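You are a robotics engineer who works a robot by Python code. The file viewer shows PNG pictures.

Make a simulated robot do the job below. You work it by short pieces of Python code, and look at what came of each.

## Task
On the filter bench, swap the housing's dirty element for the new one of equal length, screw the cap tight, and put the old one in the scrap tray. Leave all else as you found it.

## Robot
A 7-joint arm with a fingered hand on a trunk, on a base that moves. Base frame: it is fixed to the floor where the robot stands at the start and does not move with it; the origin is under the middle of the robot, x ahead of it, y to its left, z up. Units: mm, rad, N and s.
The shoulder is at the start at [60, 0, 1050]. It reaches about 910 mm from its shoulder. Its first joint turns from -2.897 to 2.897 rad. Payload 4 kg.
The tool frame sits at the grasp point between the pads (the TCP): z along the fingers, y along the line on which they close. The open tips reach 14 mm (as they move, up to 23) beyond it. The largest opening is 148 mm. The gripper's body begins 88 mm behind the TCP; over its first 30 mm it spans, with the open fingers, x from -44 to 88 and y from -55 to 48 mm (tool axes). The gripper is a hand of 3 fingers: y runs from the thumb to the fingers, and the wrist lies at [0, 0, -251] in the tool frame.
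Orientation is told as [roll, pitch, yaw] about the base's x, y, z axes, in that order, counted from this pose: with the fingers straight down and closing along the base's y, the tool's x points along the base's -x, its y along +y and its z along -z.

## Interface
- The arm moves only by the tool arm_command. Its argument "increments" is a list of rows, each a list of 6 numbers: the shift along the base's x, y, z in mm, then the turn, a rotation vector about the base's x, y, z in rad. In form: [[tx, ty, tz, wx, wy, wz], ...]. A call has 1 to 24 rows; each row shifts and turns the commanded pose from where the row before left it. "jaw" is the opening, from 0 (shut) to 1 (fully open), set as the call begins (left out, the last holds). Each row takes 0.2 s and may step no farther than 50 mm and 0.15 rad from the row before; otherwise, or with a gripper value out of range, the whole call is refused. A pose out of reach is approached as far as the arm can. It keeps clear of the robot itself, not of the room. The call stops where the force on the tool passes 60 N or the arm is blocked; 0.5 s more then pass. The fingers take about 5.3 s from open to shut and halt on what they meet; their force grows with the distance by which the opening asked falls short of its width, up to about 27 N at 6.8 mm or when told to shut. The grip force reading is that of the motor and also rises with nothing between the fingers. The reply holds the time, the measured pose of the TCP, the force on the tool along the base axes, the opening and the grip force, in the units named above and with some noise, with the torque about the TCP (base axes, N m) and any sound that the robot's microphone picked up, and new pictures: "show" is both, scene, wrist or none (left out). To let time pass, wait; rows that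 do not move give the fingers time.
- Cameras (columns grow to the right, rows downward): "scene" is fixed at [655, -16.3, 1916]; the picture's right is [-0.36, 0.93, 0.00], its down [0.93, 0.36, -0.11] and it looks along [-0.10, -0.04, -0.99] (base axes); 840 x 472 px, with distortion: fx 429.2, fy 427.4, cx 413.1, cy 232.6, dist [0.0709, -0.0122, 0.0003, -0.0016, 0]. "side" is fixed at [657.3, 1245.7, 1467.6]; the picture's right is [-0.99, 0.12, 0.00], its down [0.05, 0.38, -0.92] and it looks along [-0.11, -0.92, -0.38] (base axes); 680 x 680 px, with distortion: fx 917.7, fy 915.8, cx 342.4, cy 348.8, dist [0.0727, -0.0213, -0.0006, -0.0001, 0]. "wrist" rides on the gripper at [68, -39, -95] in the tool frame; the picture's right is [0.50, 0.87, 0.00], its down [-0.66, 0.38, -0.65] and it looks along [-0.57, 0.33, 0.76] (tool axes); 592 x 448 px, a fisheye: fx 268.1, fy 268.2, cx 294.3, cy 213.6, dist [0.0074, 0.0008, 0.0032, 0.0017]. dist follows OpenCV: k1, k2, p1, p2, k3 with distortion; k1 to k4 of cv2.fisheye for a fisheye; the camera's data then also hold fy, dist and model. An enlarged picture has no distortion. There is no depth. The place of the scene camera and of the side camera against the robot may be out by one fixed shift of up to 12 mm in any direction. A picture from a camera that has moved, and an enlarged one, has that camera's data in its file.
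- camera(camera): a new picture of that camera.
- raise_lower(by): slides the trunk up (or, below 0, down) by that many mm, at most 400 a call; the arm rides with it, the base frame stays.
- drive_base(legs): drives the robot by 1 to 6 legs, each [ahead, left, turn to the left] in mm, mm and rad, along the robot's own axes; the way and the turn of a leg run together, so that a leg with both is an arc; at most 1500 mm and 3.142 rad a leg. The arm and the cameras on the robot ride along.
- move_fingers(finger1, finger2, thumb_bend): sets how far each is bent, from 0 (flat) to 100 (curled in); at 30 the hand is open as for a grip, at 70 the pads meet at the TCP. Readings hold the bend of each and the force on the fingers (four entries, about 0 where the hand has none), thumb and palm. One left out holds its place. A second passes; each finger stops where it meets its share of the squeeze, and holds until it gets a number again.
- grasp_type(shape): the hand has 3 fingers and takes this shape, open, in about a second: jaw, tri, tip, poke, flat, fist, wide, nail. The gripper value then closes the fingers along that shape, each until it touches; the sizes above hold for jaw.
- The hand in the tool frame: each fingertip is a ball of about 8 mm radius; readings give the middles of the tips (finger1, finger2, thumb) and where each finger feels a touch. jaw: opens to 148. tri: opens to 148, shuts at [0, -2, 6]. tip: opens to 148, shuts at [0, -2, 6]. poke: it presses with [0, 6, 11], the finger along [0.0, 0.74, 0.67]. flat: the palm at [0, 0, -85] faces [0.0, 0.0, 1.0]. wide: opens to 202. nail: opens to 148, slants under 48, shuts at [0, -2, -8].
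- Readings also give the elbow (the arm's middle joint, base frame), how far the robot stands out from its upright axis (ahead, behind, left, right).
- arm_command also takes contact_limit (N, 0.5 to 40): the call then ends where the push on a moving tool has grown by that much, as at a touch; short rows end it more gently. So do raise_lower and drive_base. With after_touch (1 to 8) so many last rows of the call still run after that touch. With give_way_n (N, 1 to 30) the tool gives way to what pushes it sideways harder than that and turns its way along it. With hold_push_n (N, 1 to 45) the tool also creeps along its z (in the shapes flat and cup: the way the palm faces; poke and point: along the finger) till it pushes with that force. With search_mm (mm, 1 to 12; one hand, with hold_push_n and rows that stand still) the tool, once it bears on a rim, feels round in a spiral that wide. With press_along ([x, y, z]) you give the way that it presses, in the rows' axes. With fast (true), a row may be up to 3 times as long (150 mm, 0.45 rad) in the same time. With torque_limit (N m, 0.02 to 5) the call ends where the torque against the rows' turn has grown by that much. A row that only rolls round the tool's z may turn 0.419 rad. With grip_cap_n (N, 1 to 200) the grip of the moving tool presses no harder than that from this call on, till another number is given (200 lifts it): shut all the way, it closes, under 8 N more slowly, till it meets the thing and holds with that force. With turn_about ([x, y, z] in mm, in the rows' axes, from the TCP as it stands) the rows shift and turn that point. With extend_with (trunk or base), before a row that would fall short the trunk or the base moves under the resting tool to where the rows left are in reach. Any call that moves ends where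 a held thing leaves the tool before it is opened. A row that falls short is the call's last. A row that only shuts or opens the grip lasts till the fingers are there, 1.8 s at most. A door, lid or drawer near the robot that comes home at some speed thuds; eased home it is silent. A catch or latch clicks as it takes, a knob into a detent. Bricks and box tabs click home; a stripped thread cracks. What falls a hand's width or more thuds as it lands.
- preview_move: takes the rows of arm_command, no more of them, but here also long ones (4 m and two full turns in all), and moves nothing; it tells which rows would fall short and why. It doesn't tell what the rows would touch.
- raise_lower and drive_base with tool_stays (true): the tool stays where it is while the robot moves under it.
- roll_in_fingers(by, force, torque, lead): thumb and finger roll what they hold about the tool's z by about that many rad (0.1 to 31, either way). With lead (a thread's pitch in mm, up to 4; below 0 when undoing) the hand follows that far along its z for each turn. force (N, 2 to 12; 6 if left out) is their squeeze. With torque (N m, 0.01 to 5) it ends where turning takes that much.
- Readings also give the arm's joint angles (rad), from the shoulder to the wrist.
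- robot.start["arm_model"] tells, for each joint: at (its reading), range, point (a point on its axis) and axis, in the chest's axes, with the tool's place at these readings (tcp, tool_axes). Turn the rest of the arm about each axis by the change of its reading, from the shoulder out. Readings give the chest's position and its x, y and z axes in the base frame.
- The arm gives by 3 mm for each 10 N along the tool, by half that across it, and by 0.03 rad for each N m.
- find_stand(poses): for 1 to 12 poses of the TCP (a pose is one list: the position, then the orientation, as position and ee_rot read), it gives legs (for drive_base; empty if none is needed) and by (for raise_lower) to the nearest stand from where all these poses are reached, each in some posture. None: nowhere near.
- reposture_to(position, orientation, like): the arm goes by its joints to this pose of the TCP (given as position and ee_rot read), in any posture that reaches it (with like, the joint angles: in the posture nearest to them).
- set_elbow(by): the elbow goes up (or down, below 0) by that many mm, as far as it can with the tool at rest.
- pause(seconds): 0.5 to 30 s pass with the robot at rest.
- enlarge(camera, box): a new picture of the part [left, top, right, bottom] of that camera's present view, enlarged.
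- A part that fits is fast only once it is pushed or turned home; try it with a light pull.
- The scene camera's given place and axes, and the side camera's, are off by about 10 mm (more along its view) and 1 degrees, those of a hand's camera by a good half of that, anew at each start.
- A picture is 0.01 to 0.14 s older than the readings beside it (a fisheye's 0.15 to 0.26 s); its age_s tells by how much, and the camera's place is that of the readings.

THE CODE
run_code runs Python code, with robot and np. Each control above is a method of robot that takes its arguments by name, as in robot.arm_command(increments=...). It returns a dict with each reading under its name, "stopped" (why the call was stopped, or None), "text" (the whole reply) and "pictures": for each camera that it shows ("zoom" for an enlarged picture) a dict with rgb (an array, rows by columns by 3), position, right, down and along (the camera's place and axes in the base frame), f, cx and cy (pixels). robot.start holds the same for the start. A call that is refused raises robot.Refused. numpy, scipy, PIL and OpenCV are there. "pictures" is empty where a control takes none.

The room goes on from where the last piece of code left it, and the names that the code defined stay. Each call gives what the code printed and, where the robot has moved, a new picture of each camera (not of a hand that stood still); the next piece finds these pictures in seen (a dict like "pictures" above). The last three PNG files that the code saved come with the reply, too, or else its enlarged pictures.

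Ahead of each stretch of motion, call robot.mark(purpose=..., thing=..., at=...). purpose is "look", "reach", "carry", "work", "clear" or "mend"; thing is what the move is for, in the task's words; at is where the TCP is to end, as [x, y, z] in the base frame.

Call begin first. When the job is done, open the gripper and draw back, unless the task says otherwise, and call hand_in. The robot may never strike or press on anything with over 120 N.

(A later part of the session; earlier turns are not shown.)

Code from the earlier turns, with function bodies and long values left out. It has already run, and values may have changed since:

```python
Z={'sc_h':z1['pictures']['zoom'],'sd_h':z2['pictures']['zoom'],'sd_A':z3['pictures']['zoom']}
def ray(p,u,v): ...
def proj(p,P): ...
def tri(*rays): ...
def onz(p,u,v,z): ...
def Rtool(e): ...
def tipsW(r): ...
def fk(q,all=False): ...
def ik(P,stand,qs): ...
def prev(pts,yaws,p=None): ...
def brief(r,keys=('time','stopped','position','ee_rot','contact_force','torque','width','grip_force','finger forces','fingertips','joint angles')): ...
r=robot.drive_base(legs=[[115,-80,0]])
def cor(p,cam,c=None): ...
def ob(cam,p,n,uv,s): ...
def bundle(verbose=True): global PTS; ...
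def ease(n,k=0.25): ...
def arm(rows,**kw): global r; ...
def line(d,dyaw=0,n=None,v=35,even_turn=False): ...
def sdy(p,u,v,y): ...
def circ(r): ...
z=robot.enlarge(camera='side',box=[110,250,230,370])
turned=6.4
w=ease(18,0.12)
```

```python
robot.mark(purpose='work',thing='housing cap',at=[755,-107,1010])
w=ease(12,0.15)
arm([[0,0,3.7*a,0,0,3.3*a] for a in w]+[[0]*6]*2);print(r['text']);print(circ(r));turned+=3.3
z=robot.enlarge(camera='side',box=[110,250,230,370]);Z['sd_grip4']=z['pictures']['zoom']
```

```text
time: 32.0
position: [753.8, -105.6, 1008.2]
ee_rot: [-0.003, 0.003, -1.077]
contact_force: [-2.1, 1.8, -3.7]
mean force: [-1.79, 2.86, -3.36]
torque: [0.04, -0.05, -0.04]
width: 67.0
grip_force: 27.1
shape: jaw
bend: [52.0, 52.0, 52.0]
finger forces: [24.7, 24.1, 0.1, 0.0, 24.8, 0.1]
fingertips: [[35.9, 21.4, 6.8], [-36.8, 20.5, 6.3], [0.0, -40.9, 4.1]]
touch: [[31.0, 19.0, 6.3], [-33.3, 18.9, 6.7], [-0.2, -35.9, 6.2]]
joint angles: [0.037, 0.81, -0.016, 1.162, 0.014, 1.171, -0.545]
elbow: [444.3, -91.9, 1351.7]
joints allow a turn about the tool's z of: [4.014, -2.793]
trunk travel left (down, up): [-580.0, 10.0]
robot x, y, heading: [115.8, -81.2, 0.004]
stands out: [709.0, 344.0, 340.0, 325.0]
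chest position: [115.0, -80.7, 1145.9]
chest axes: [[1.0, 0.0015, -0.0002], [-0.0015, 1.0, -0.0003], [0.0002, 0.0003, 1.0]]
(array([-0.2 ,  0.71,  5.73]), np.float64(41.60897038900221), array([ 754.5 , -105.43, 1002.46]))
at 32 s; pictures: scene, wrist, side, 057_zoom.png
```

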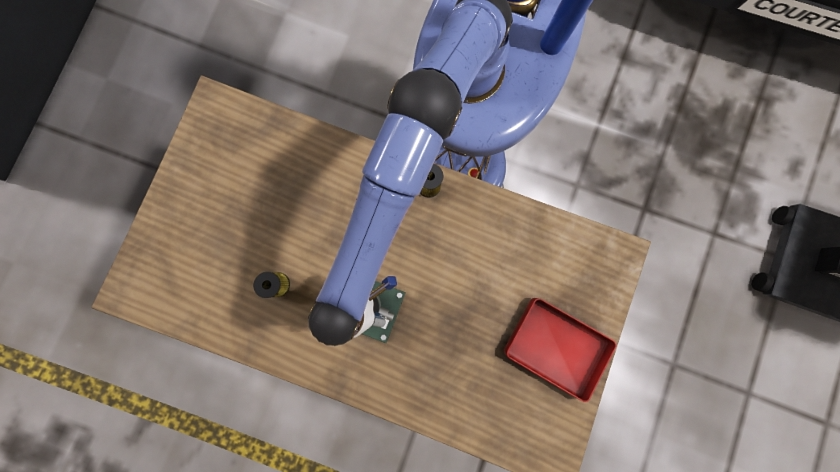

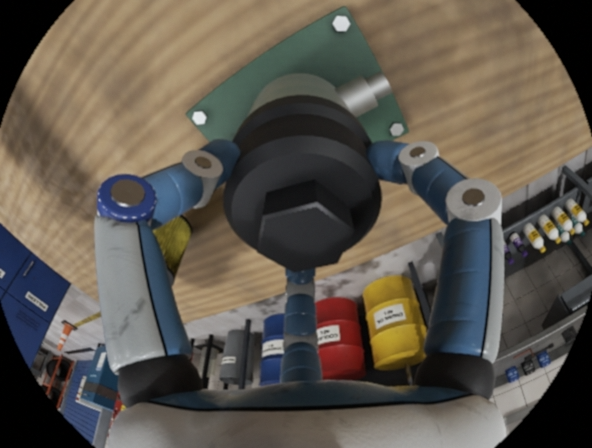

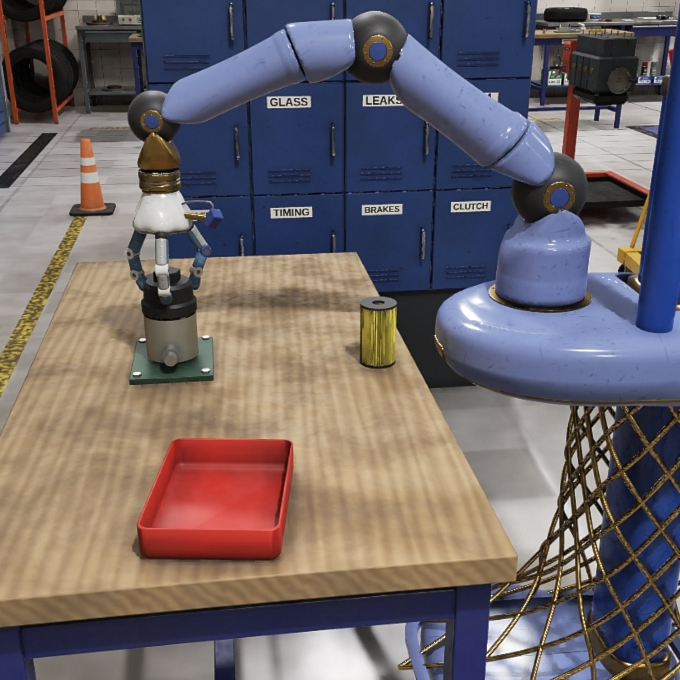

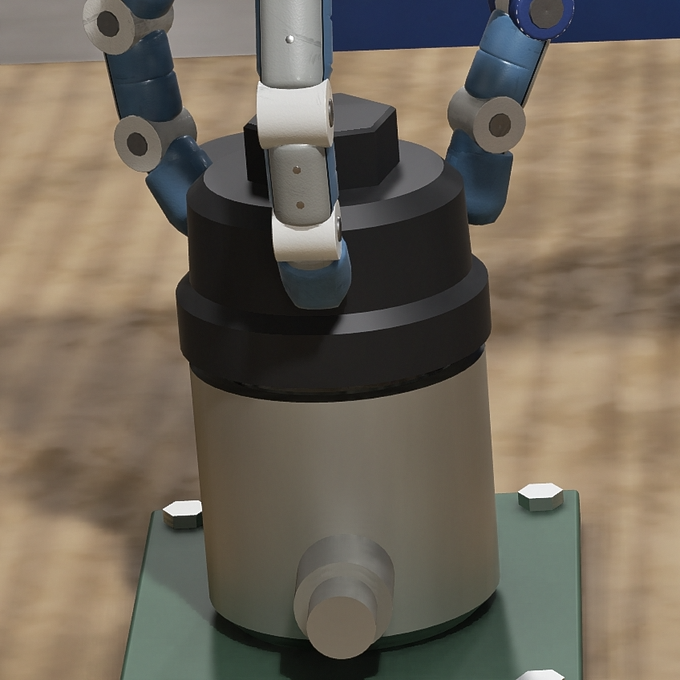

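```python
robot.mark(purpose='work',thing='housing cap',at=[755,-107,1012])
w=ease(10,0.15)
arm([[0,0,2.7*a,0,0,2.7*a] for a in w]+[[0]*6]*2);print(r['text']);print(circ(r));turned+=2.7
z=robot.enlarge(camera='side',box=[110,250,230,370]);Z['sd_grip5']=z['pictures']['zoom']
```

```text
time: 34.5
position: [754.2, -108.0, 1008.9]
ee_rot: [0.004, -0.003, 1.617]
contact_force: [1.7, 1.8, -8.5]
mean force: [1.01, 0.96, -7.48]
torque: [-0.02, -0.05, -0.06]
width: 67.0
grip_force: 26.9
shape: jaw
bend: [52.0, 51.0, 52.0]
finger forces: [22.5, 24.7, 0.0, 0.0, 25.5, 0.0]
fingertips: [[35.3, 21.4, 6.5], [-36.8, 20.5, 6.3], [0.0, -40.9, 4.1]]
touch: [[31.1, 19.2, 6.1], [-33.0, 19.1, 6.4], [-0.1, -36.5, 5.8]]
joint angles: [0.325, 0.867, 0.524, 1.152, -0.415, 1.225, -3.005]
elbow: [439.4, -151.6, 1341.4]
joints allow a turn about the tool's z of: [6.283, 0.0]
trunk travel left (down, up): [-580.0, 10.0]
robot x, y, heading: [115.9, -81.2, 0.004]
stands out: [719.0, 344.0, 340.0, 325.0]
chest position: [115.8, -80.8, 1145.1]
chest axes: [[1.0, 0.0017, -0.0008], [-0.0017, 1.0, -0.0002], [0.0008, 0.0002, 1.0]]
(array([-0.5 ,  0.53,  5.63]), np.float64(41.43422203690999), array([ 753.62, -107.51, 1003.27]))
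at 35 s; pictures: scene, wrist, side, 060_zoom.png
```

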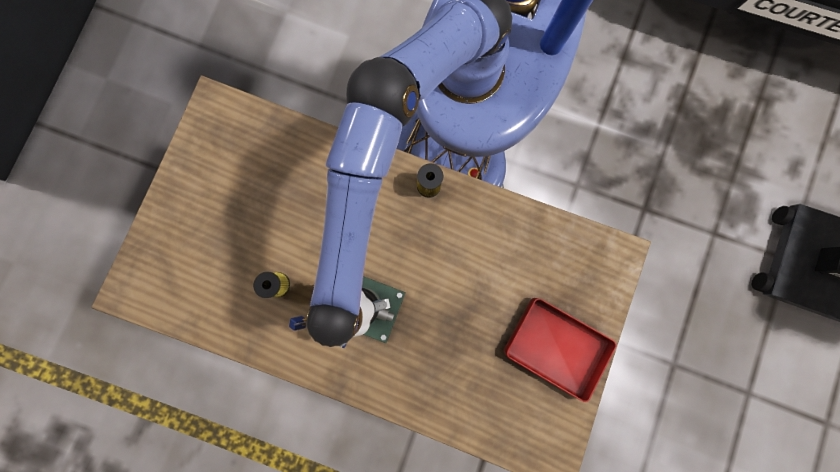

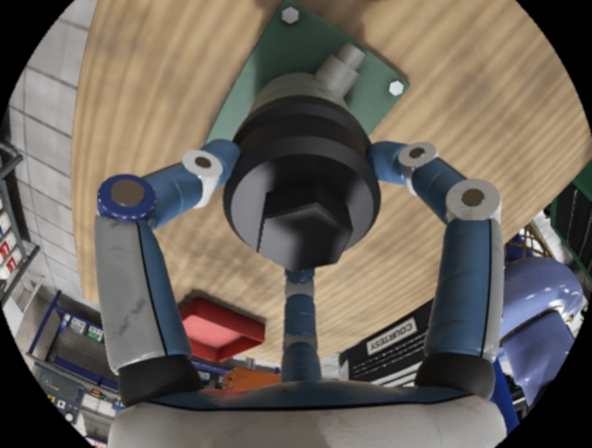

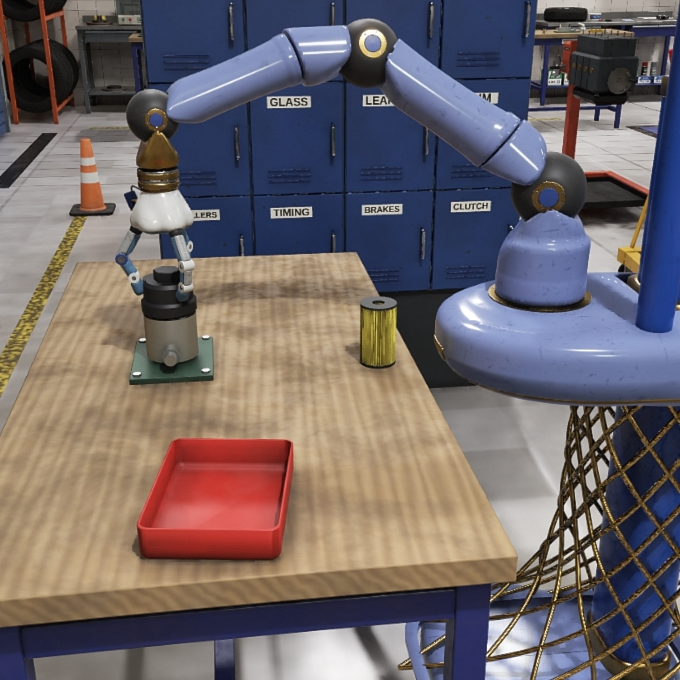

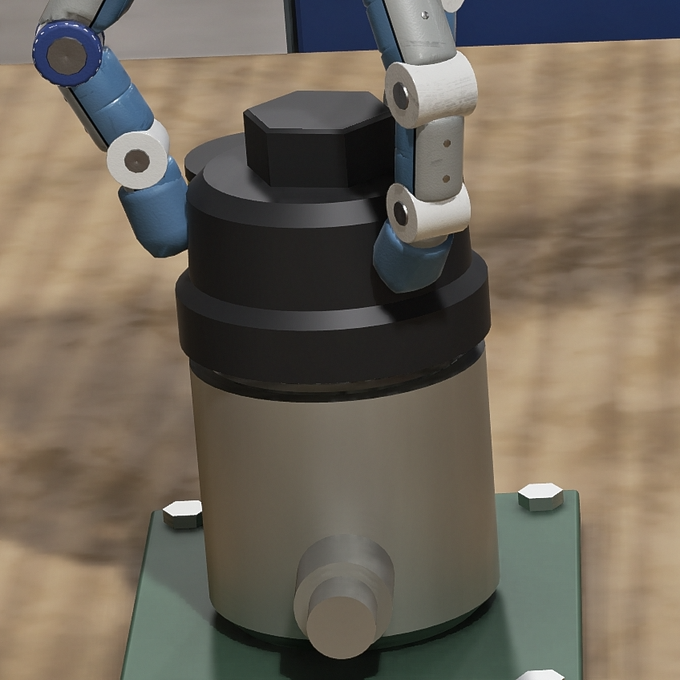

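```python
robot.mark(purpose='reach',thing='housing cap',at=[754,-107,1009])
w=ease(18,0.12)
arm([[0]*6]+[[0,0,-3.3*a,0,0,-6.0*a] for a in w],jaw=0.6);brief(r,('stopped','position','contact_force'))
assert r['stopped'] is None
arm([[0]*6]*2,jaw=0.0);brief(r);print(circ(r))
assert min(np.array(r['finger forces'])[[0,1,4]])>15
robot.mark(purpose='work',thing='housing cap',at=[754,-107,1013])
w=ease(13,0.15)
arm([[0,0,4.8*a,0,0,3.6*a] for a in w]+[[0]*6]*2);print(r['text']);print(circ(r));turned+=3.6
z=robot.enlarge(camera='side',box=[110,250,230,370]);Z['sd_grip6']=z['pictures']['zoom']
```

```text
stopped None
position [754.6, -107.0, 1009.8]
contact_force [0.1, 0.1, -0.2]
time 42.6
stopped None
position [755.3, -107.9, 1008.5]
ee_rot [0.0, 0.003, 1.896]
contact_force [1.7, -0.2, -0.3]
torque [0.0, -0.06, -0.03]
width 69.3
grip_force 27.4
finger forces [22.5, 22.6, 0.0, 0.0, 25.2, 0.1]
fingertips [[35.3, 21.2, 5.8], [-37.1, 21.8, 4.5], [0.3, -42.2, 5.3]]
joint angles [-0.318, 0.911, -0.705, 1.161, 0.565, 1.255, 2.461]
(array([-1.08, -0.08,  5.2 ]), np.float64(42.14462412863237), array([ 755.03, -106.87, 1003.3 ]))
time: 45.9
position: [754.5, -106.5, 1011.3]
ee_rot: [0.0, 0.006, -0.781]
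contact_force: [-1.2, 3.5, -6.5]
mean force: [-0.73, 2.77, -6.3]
torque: [0.05, -0.02, -0.02]
width: 68.7
grip_force: 26.7
shape: jaw
bend: [52.0, 51.0, 51.0]
finger forces: [23.7, 22.7, 0.0, 0.0, 24.5, 0.0]
fingertips: [[36.9, 20.0, 5.9], [-37.1, 21.8, 4.5], [0.3, -42.2, 5.3]]
touch: [[33.2, 17.3, 6.1], [-31.6, 20.2, 6.2], [-1.6, -36.7, 5.9]]
joint angles: [0.08, 0.812, 0.061, 1.15, -0.044, 1.187, -0.81]
elbow: [444.2, -99.1, 1352.4]
joints allow a turn about the tool's z of: [4.189, -2.443]
trunk travel left (down, up): [-581.0, 9.0]
robot x, y, heading: [115.8, -81.2, 0.004]
stands out: [717.0, 344.0, 340.0, 325.0]
chest position: [114.8, -80.9, 1146.4]
chest axes: [[1.0, 0.0015, -0.0006], [-0.0015, 1.0, -0.0003], [0.0006, 0.0003, 1.0]]
(array([-0.6 ,  0.2 ,  5.23]), np.float64(42.40944487465044), array([ 755.05, -106.76, 1006.06]))
at 46 s; pictures: scene, wrist, side, 065_zoom.png
```

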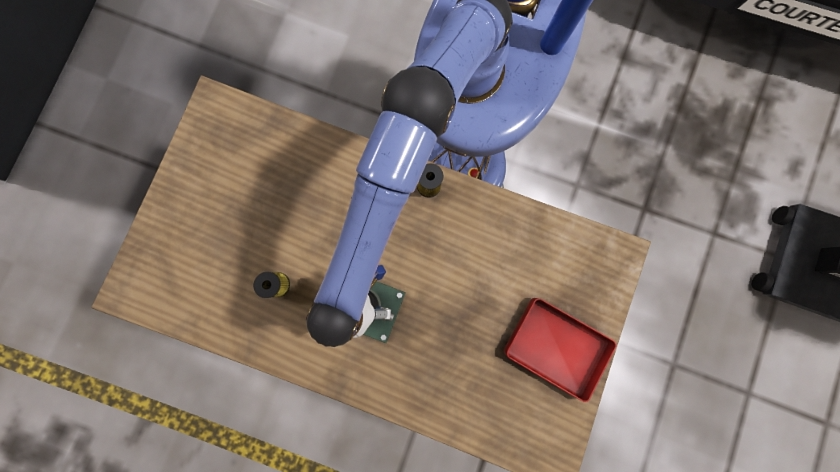

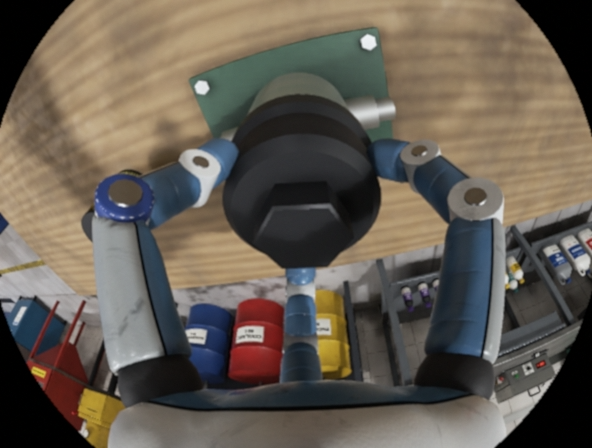

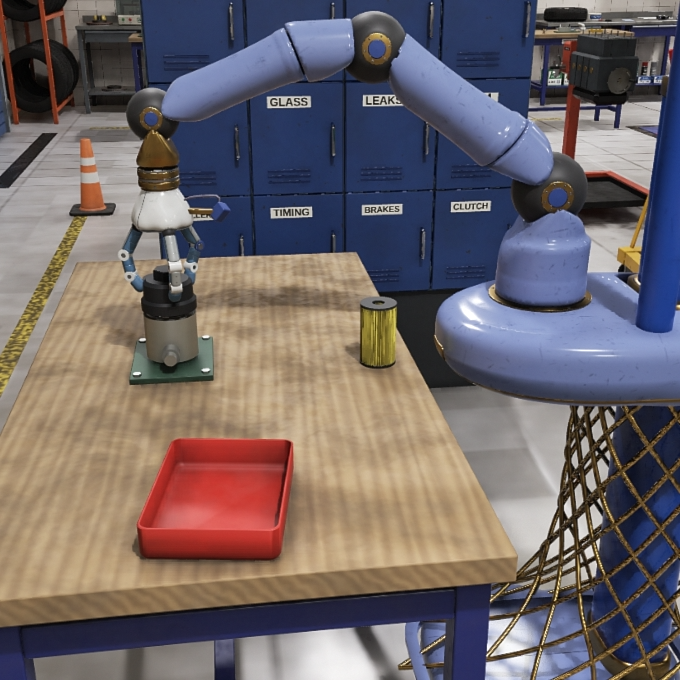

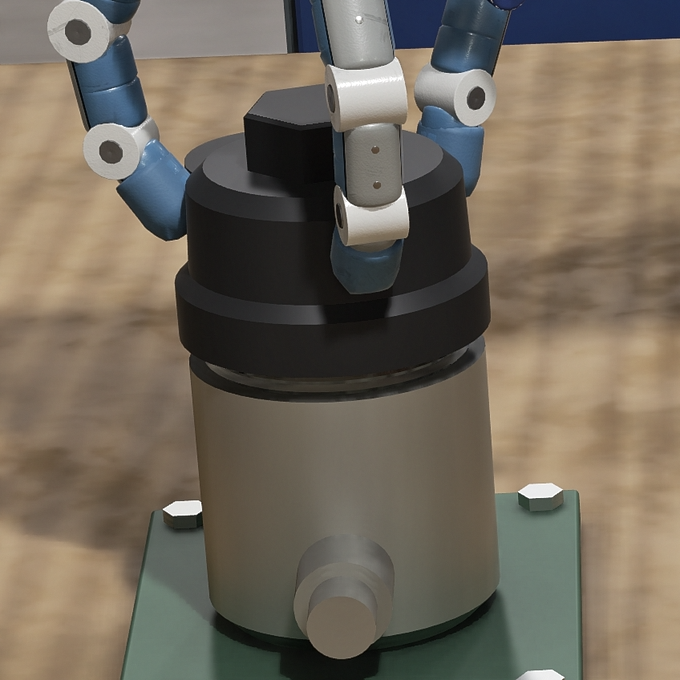

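```python
robot.mark(purpose='work',thing='housing cap',at=[754,-107,1015])
w=ease(9,0.15)
arm([[0,0,1.6*a,0,0,2.4*a] for a in w]+[[0]*6]*2);print(r['text']);print(circ(r));turned+=2.4
z=robot.enlarge(camera='side',box=[110,250,230,370]);Z['sd_grip7']=z['pictures']['zoom']
```

```text
time: 48.2
position: [755.0, -108.8, 1011.8]
ee_rot: [0.002, -0.001, 1.619]
contact_force: [-2.0, -0.8, -10.5]
mean force: [-1.21, 0.34, -10.52]
torque: [-0.02, 0.03, -0.05]
width: 68.8
grip_force: 27.2
shape: jaw
bend: [52.0, 51.0, 51.0]
finger forces: [23.0, 23.9, 0.0, 0.0, 24.6, 0.0]
fingertips: [[35.3, 20.9, 6.3], [-37.2, 21.5, 5.8], [0.3, -42.2, 5.3]]
touch: [[31.8, 17.1, 6.0], [-33.5, 19.1, 5.8], [-0.7, -37.3, 6.0]]
joint angles: [0.326, 0.862, 0.527, 1.152, -0.415, 1.229, -3.005]
elbow: [442.0, -152.0, 1339.8]
joints allow a turn about the tool's z of: [6.283, 0.0]
trunk travel left (down, up): [-581.0, 9.0]
robot x, y, heading: [115.8, -81.2, 0.004]
stands out: [719.0, 344.0, 340.0, 325.0]
chest position: [115.0, -81.1, 1146.4]
chest axes: [[1.0, 0.0015, -0.0007], [-0.0015, 1.0, -0.0001], [0.0007, 0.0001, 1.0]]
(array([-1.13, -0.15,  5.8 ]), np.float64(42.07236948332458), array([ 755.09, -107.66, 1006.  ]))
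at 48 s; pictures: scene, wrist, side, 068_zoom.png
```

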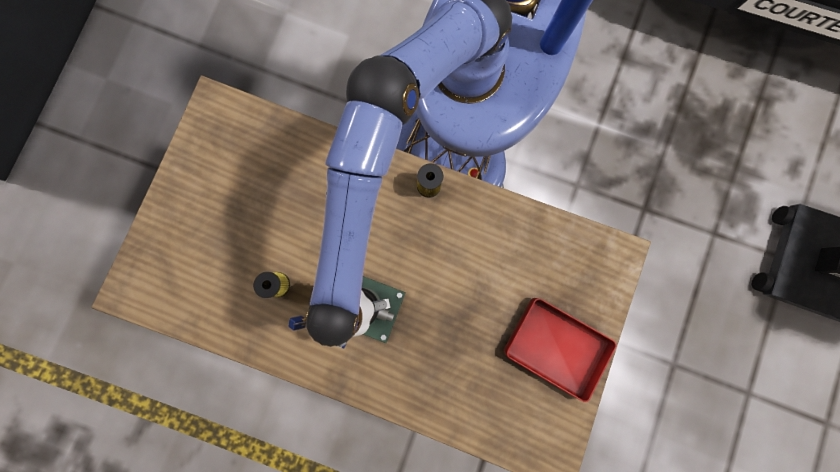

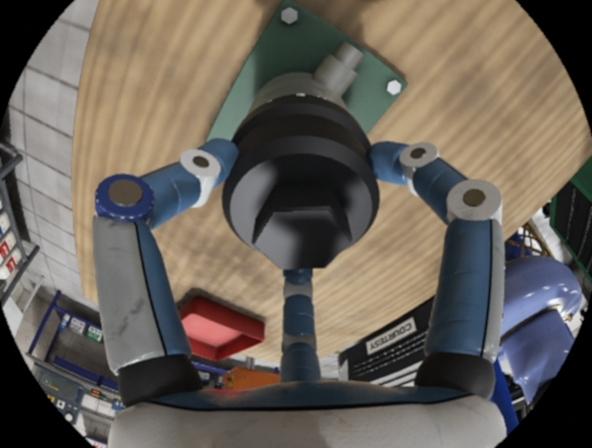

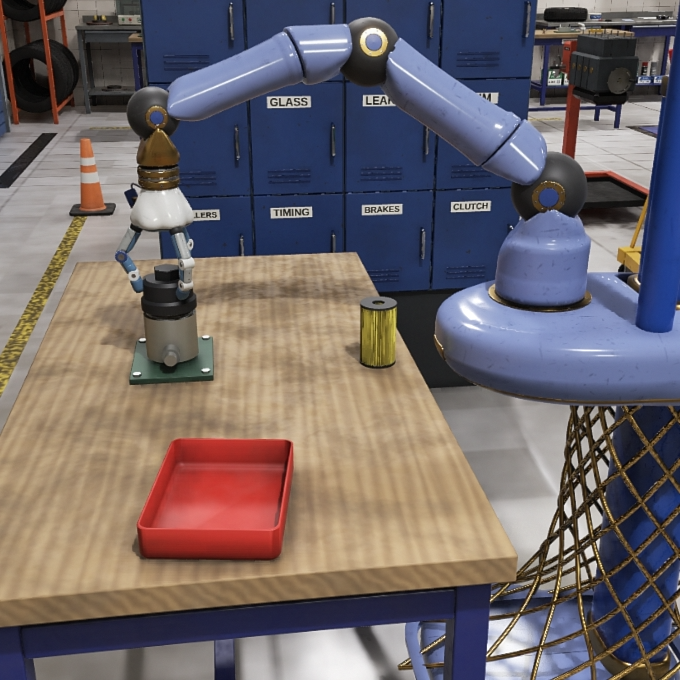

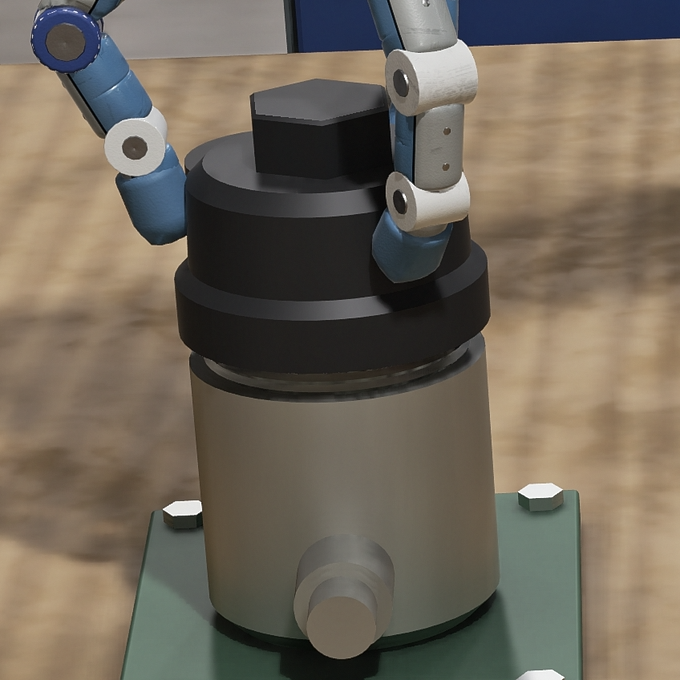

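```python
robot.mark(purpose='reach',thing='housing cap',at=[754,-107,1012])
w=ease(18,0.12)
arm([[0]*6]+[[0,0,-3.5*a,0,0,-6.0*a] for a in w],jaw=0.6);brief(r,('stopped','position','contact_force'))
assert r['stopped'] is None
arm([[0]*6]*2,jaw=0.0);brief(r);print(circ(r));r_grip4=r
assert min(np.array(r['finger forces'])[[0,1,4]])>15
robot.mark(purpose='work',thing='housing cap',at=[754,-107,1016])
w=ease(10,0.15)
arm([[0,0,4.3*a,0,0,2.5*a] for a in w]+[[0]*6]*2);print(r['text']);print(circ(r));turned+=2.5
z=robot.enlarge(camera='side',box=[110,250,230,370]);Z['sd_grip8']=z['pictures']['zoom']
```

```text
stopped None
position [756.5, -108.0, 1013.8]
contact_force [-0.5, -0.6, 0.0]
time 55.9
stopped None
position [756.7, -107.9, 1013.8]
ee_rot [-0.001, 0.001, 1.899]
contact_force [-0.1, 1.8, 0.6]
torque [0.02, 0.03, 0.03]
width 67.6
grip_force 26.6
finger forces [22.8, 23.4, 0.1, 0.0, 23.5, 0.0]
fingertips [[34.0, 20.4, 6.4], [-37.3, 21.9, 6.1], [-0.3, -42.1, 5.4]]
joint angles [-0.311, 0.908, -0.702, 1.154, 0.562, 1.264, 2.461]
(array([-2.1 , -0.45,  5.97]), np.float64(41.69122404882963), array([ 756.45, -105.77, 1007.83]))
time: 58.4
position: [754.5, -107.4, 1015.7]
ee_rot: [0.003, 0.0, -1.881]
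contact_force: [-0.2, 0.1, -1.4]
mean force: [-0.08, -0.01, -1.25]
torque: [0.04, 0.0, -0.01]
width: 67.6
grip_force: 26.5
shape: jaw
bend: [53.0, 51.0, 51.0]
finger forces: [23.9, 24.6, 0.0, 0.0, 24.2, 0.0]
fingertips: [[34.7, 18.4, 5.4], [-37.3, 21.9, 6.1], [-0.3, -42.1, 5.4]]
touch: [[29.4, 16.8, 6.9], [-33.1, 19.2, 5.7], [0.3, -37.4, 5.5]]
joint angles: [-0.049, 0.806, -0.178, 1.154, 0.138, 1.19, 0.187]
elbow: [440.1, -74.9, 1351.5]
joints allow a turn about the tool's z of: [3.142, -3.665]
trunk travel left (down, up): [-581.0, 9.0]
robot x, y, heading: [115.8, -81.2, 0.004]
stands out: [702.0, 344.0, 340.0, 325.0]
chest position: [114.5, -81.1, 1146.1]
chest axes: [[1.0, 0.0016, -0.0002], [-0.0016, 1.0, -0.0001], [0.0002, 0.0001, 1.0]]
(array([-2.31, -0.56,  5.63]), np.float64(41.58348890810417), array([ 753.27, -109.43, 1010.06]))
at 58 s; pictures: scene, wrist, side, 073_zoom.png
```

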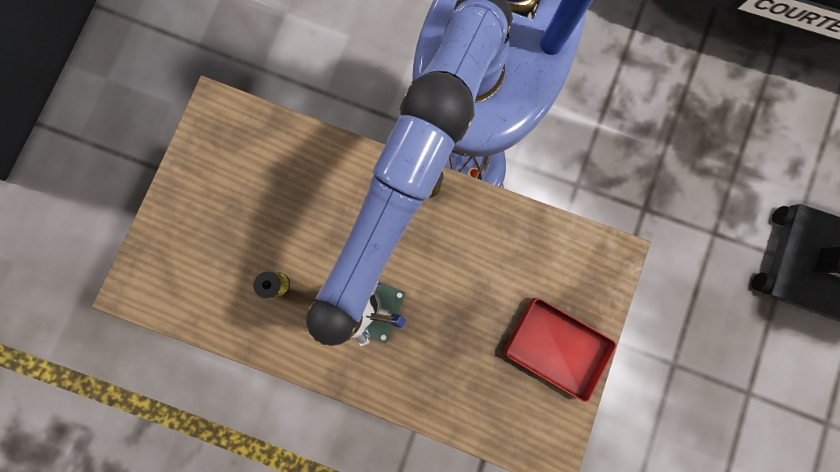

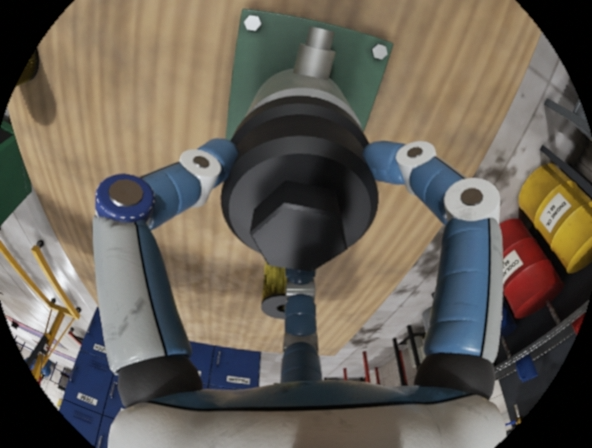

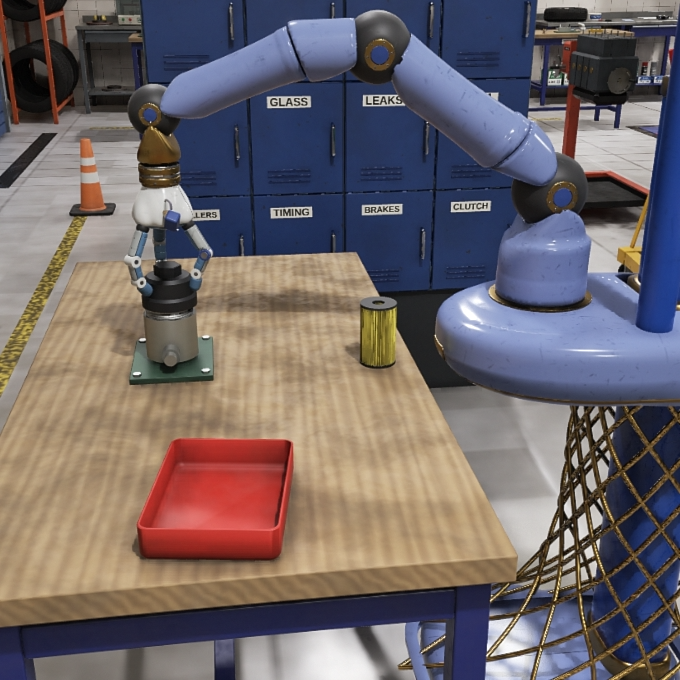

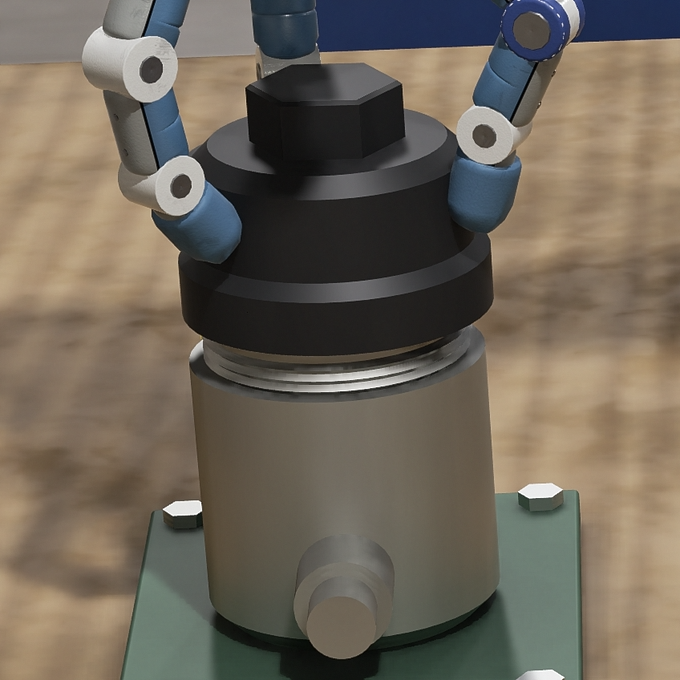

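```python
robot.mark(purpose='carry',thing='housing cap',at=[590,-130,918])
arm(line([0.8,1.5,58],0,6)+[[0]*6]*0);brief(r)
z=robot.enlarge(camera='side',box=[100,205,240,365]);Z['sd_lift']=z['pictures']['zoom']
```

```text
time 60.0
stopped None
position [753.4, -107.0, 1074.1]
ee_rot [0.003, 0.0, -1.885]
contact_force [-0.2, 1.0, -1.9]
torque [0.04, 0.04, -0.01]
width 67.4
grip_force 26.4
finger forces [23.6, 25.7, 0.0, 0.0, 23.6, 0.1]
fingertips [[33.7, 19.5, 5.3], [-37.3, 21.9, 6.1], [-0.3, -42.1, 5.4]]
joint angles [-0.049, 0.759, -0.182, 1.054, 0.127, 1.335, 0.201]
at 60 s; pictures: scene, wrist, side, 076_zoom.png
```

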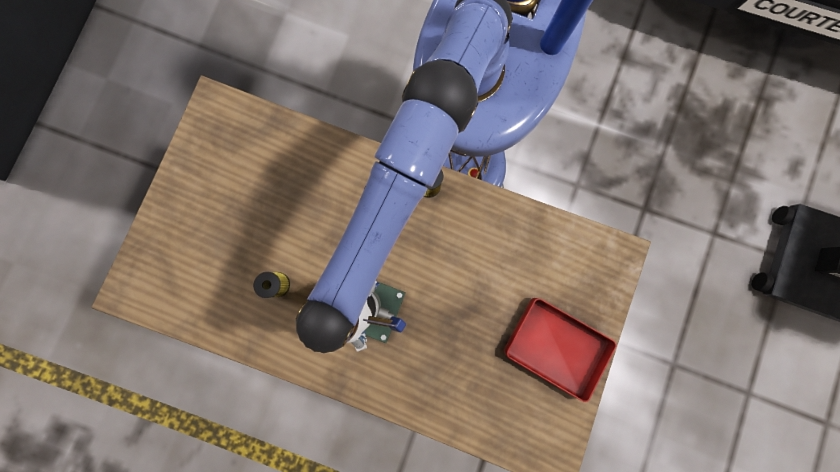

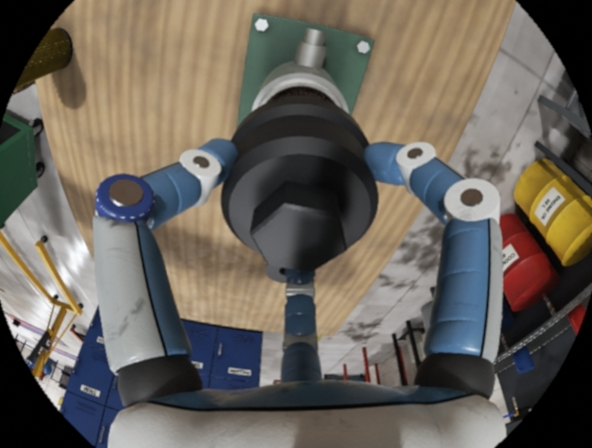

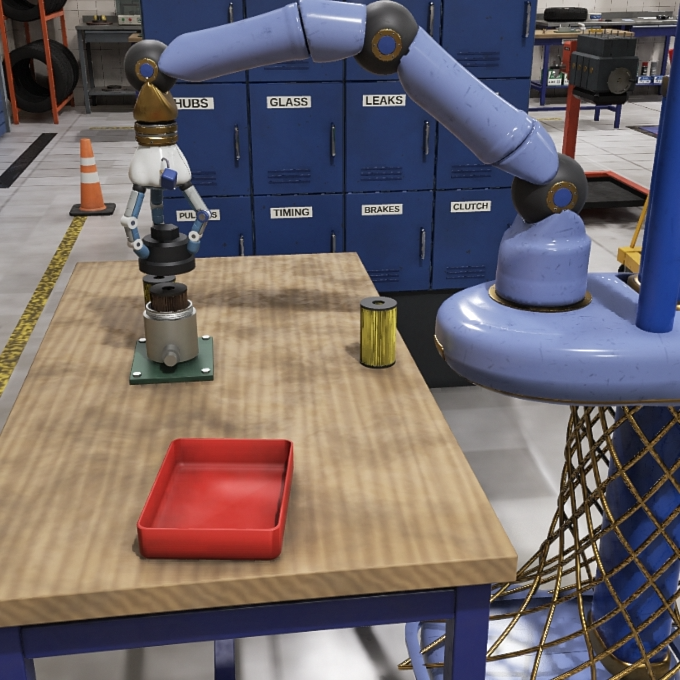

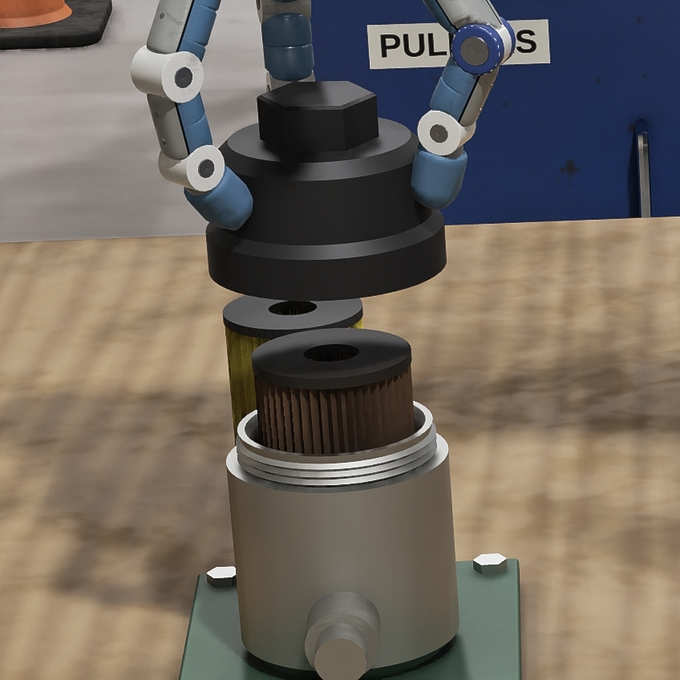

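```python
H=np.array([754.6,-106.8])
print('old top',sdy(Z['sd_lift'],331,353,H[1]),'rim',sdy(Z['sd_lift'],338,458,H[1]+35))
from math import comb
def bez(P,dyaw=0,n=None,v=32):
    P=np.array(P,float);m=len(P)-1;t=np.linspace(0,1,400)[:,None]
    C=sum(comb(m,i)*t**i*(1-t)**(m-i)*P[i] for i in range(m+1))
    s=np.r_[0,np.cumsum(np.linalg.norm(np.diff(C,axis=0),axis=1))]
    if n is None: n=int(np.ceil(max(s[-1]/v,abs(dyaw)/0.118,3)))
    w=ease(n);u=np.r_[0,np.cumsum(w)]*s[-1]
    Q=np.array([np.interp(u,s,C[:,k]) for k in range(3)]).T
    wy=w if abs(dyaw)*w.max()<0.149 else np.ones(n)/n
    return [list(d)+[0,0,dyaw*a] for d,a in zip(np.diff(Q,axis=0),wy)],Q
p=np.array(r['position'])
robot.mark(purpose='carry',thing='housing cap',at=[590,-130,918])
rows,Q=bez([p,[620,-126,1080],[590,-130,1080],[590,-130,930]],n=12);print(Q)
arm(rows);brief(r,('stopped','position','contact_force'))
arm([[0,0,-3,0,0,0]]*2+[[0,0,-1.5,0,0,0]]*10,contact_limit=3);brief(r)
z=robot.enlarge(camera='side',box=[220,270,340,390]);Z['sd_capdown']=z['pictures']['zoom']
z=robot.enlarge(camera='scene',box=[290,265,430,345]);Z['sc_open']=z['pictures']['zoom']
```

```text
old top [ 754.02 -106.8  1005.08] rim [751.75 -71.8  977.51]
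[[ 753.4  -107.   1074.1 ]
 [ 744.71 -108.24 1074.48]
 [ 726.87 -110.77 1075.2 ]
 [ 699.88 -114.61 1075.87]
 [ 672.42 -118.49 1075.22]
 [ 645.28 -122.32 1071.24]
 [ 620.54 -125.78 1059.64]
 [ 603.87 -128.1  1037.92]
 [ 595.67 -129.23 1011.51]
 [ 591.92 -129.74  984.04]
 [ 590.38 -129.95  956.81]
 [ 590.04 -130.    938.78]
 [ 590.   -130.    930.  ]]
stopped None
position [592.6, -129.0, 931.2]
contact_force [-1.1, 0.0, -1.6]
time 65.0
stopped stopped in row 9: the force on the tool changed by as much as was asked; the commanded pose now lies on the row's line, as far along as the tool got
position [593.0, -128.2, 918.0]
ee_rot [0.001, -0.001, -1.885]
contact_force [1.0, 0.2, -0.7]
torque [0.04, 0.03, -0.02]
width 67.3
grip_force 26.6
finger forces [24.9, 26.1, 0.1, 0.1, 23.7, 0.1]
fingertips [[33.7, 19.5, 5.3], [-37.3, 21.9, 6.1], [0.1, -41.4, 5.0]]
joint angles [-0.045, 0.56, -0.195, 1.984, 0.18, 0.614, 0.047]
at 65 s; pictures: scene, wrist, side, 080_zoom.png, 081_zoom.png
```

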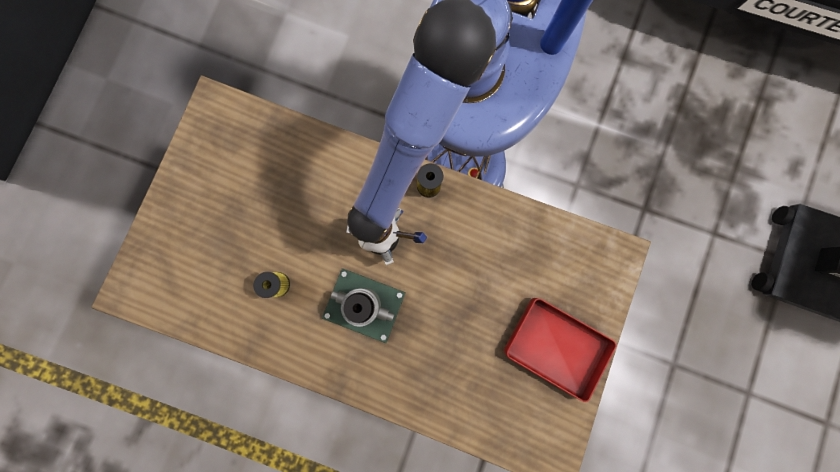

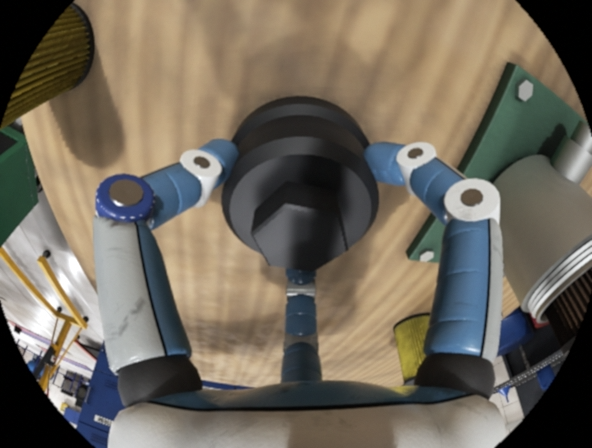

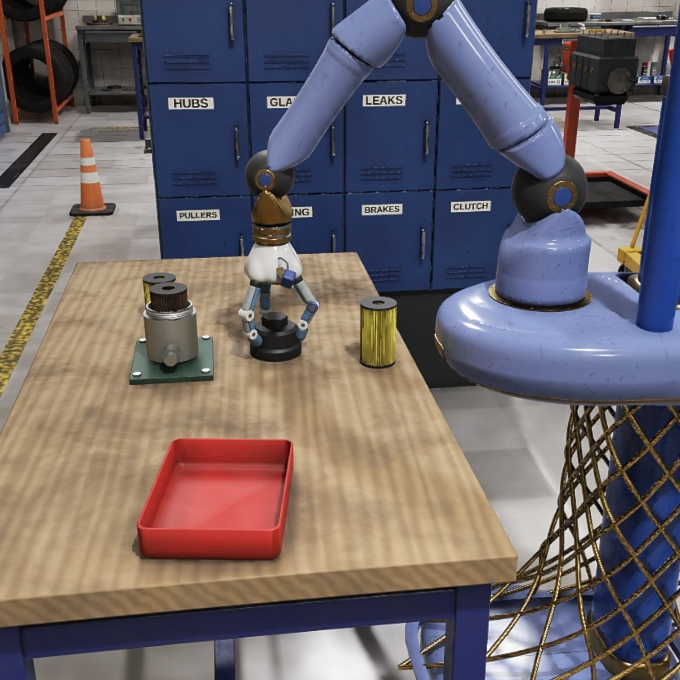

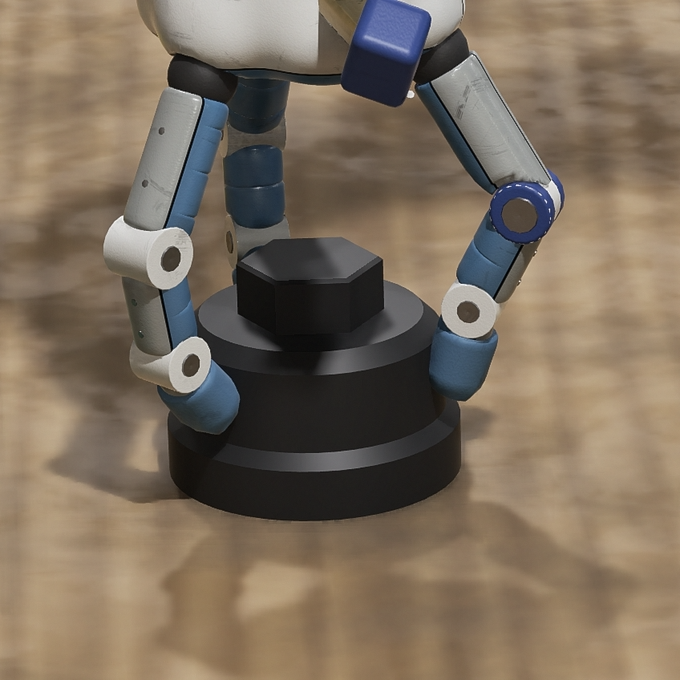

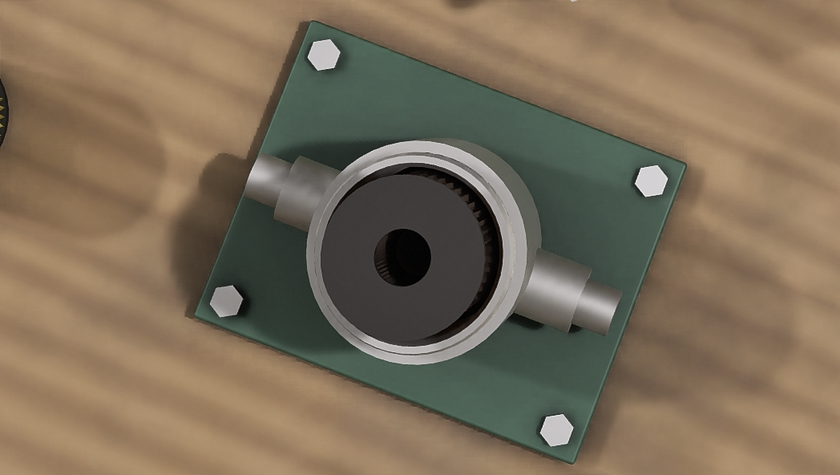

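```python
r_capdown=r;CAP=circ(r)[2];print(CAP)
print('old',onz(cor(Z['sc_open'],'scene'),403,257.5,1005),'neck',onz(cor(Z['sc_open'],'scene'),411.5,254.5,977.5))
p=np.array(r['position'])
robot.mark(purpose='clear',thing='housing cap',at=[593,-128,918])
arm([[0]*6],jaw=0.6);brief(r,('stopped','position','width'))
robot.mark(purpose='reach',thing='dirty element',at=[754.6,-106.8,998])
rows,Q=bez([p,p+[0,0,110],p+[-5,0,170],[755,-107,1075],[754.6,-106.8,1060],[754.6,-106.8,998]],n=15);print(Q)
assert all(q[2]>1028 for q in Q if 640<q[0]<745)
arm(rows);brief(r)
z=robot.enlarge(camera='side',box=[110,250,230,370])
```

```text
[ 592.   -130.52  912.54]
old [ 753.84 -106.76 1005.  ] neck [ 754.84 -106.96  977.5 ]
stopped None
position [591.0, -129.0, 917.6]
width 88.7
[[ 593.   -128.2   918.  ]
 [ 593.   -128.2   925.18]
 [ 593.03 -128.19  939.11]
 [ 593.53 -128.1   959.8 ]
 [ 595.98 -127.73  985.  ]
 [ 602.32 -126.84 1009.47]
 [ 614.7  -125.16 1031.39]
 [ 633.44 -122.67 1048.08]
 [ 656.29 -119.66 1058.42]
 [ 680.94 -116.44 1063.06]
 [ 706.01 -113.18 1062.46]
 [ 730.08 -110.04 1055.56]
 [ 748.44 -107.63 1038.87]
 [ 753.96 -106.89 1019.1 ]
 [ 754.58 -106.8  1005.18]
 [ 754.6  -106.8   998.  ]]
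time 69.6
stopped None
position [753.6, -108.2, 997.2]
ee_rot [-0.001, -0.001, -1.885]
contact_force [-0.2, 0.4, 0.7]
torque [-0.03, 0.01, 0.01]
width 88.7
grip_force 0.0
finger forces [0.0, 0.0, 0.0, 0.0, 0.0, 0.0]
fingertips [[46.0, 27.0, 6.1], [-45.8, 25.6, 6.1], [0.4, -51.9, 5.3]]
joint angles [-0.058, 0.829, -0.192, 1.178, 0.155, 1.148, 0.178]
at 70 s; pictures: scene, wrist, side, 085_zoom.png
```

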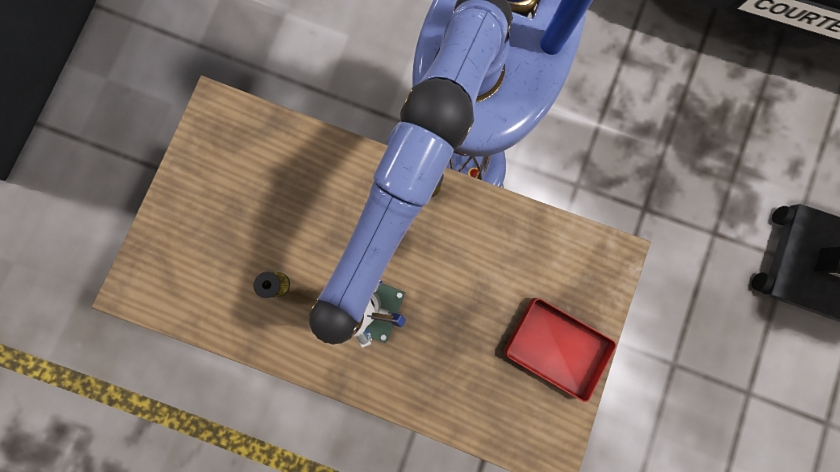

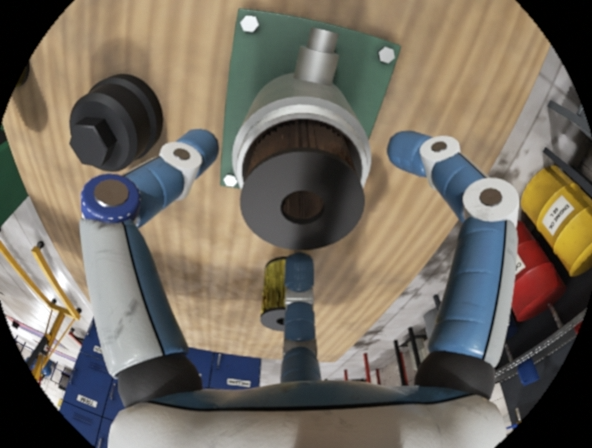

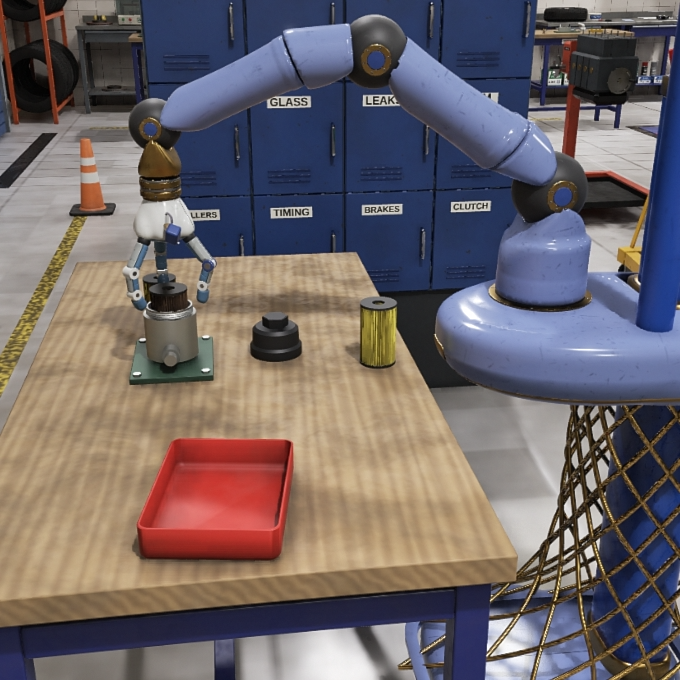

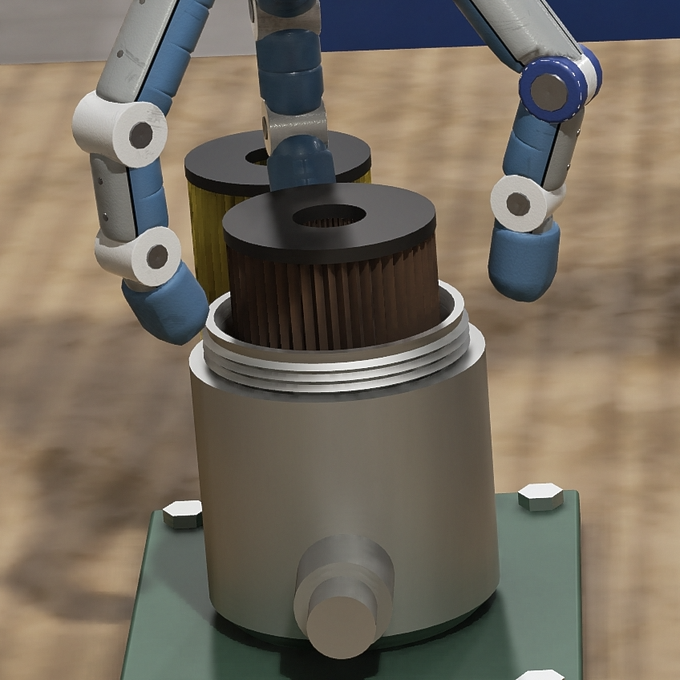

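```python
Z['sd_old_seated']=z['pictures']['zoom']
arm([[0.6,1.0,0.5,0,0,0],[0]*6,[0]*6,[0]*6,[0]*6,[0]*6,[0]*6],jaw=0.0,grip_cap_n=15);brief(r);print(circ(r));r_old=r
assert min(np.array(r['finger forces'])[[0,1,4]])>8
Z['wr_old']=robot.enlarge(camera='wrist',box=[215,85,390,260])['pictures']['zoom']
robot.mark(purpose='work',thing='dirty element',at=[754.6,-106.8,1095])
arm([[0,0,a,0,0,0] for a in (2,3,4,5,5)],contact_limit=25);brief(r);print(r['text'])
z=robot.enlarge(camera='side',box=[110,250,230,370])
```

```text
time 71.6
stopped None
position [755.1, -105.9, 998.8]
ee_rot [0.001, -0.001, -1.885]
contact_force [0.2, 0.5, -0.3]
torque [0.02, 0.04, -0.02]
width 51.6
grip_force 14.6
finger forces [7.0, 7.5, 0.0, 0.0, 6.7, 0.1]
fingertips [[28.9, 16.9, 6.2], [-28.9, 16.2, 6.1], [-0.2, -33.4, 5.9]]
joint angles [-0.059, 0.831, -0.192, 1.175, 0.155, 1.152, 0.182]
(array([ 0.2 , -0.06,  6.07]), np.float64(33.33789497098297), array([ 755.1 , -105.7 ,  992.73]))
Traceback (most recent call last):
  File "code27", line 3, in <module>
    assert min(np.array(r['finger forces'])[[0,1,4]])>8
           ^^^^^^^^^^^^^^^^^^^^^^^^^^^^^^^^^^^^^^^^^^^^
AssertionError
at 72 s; pictures: scene, wrist, side
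```

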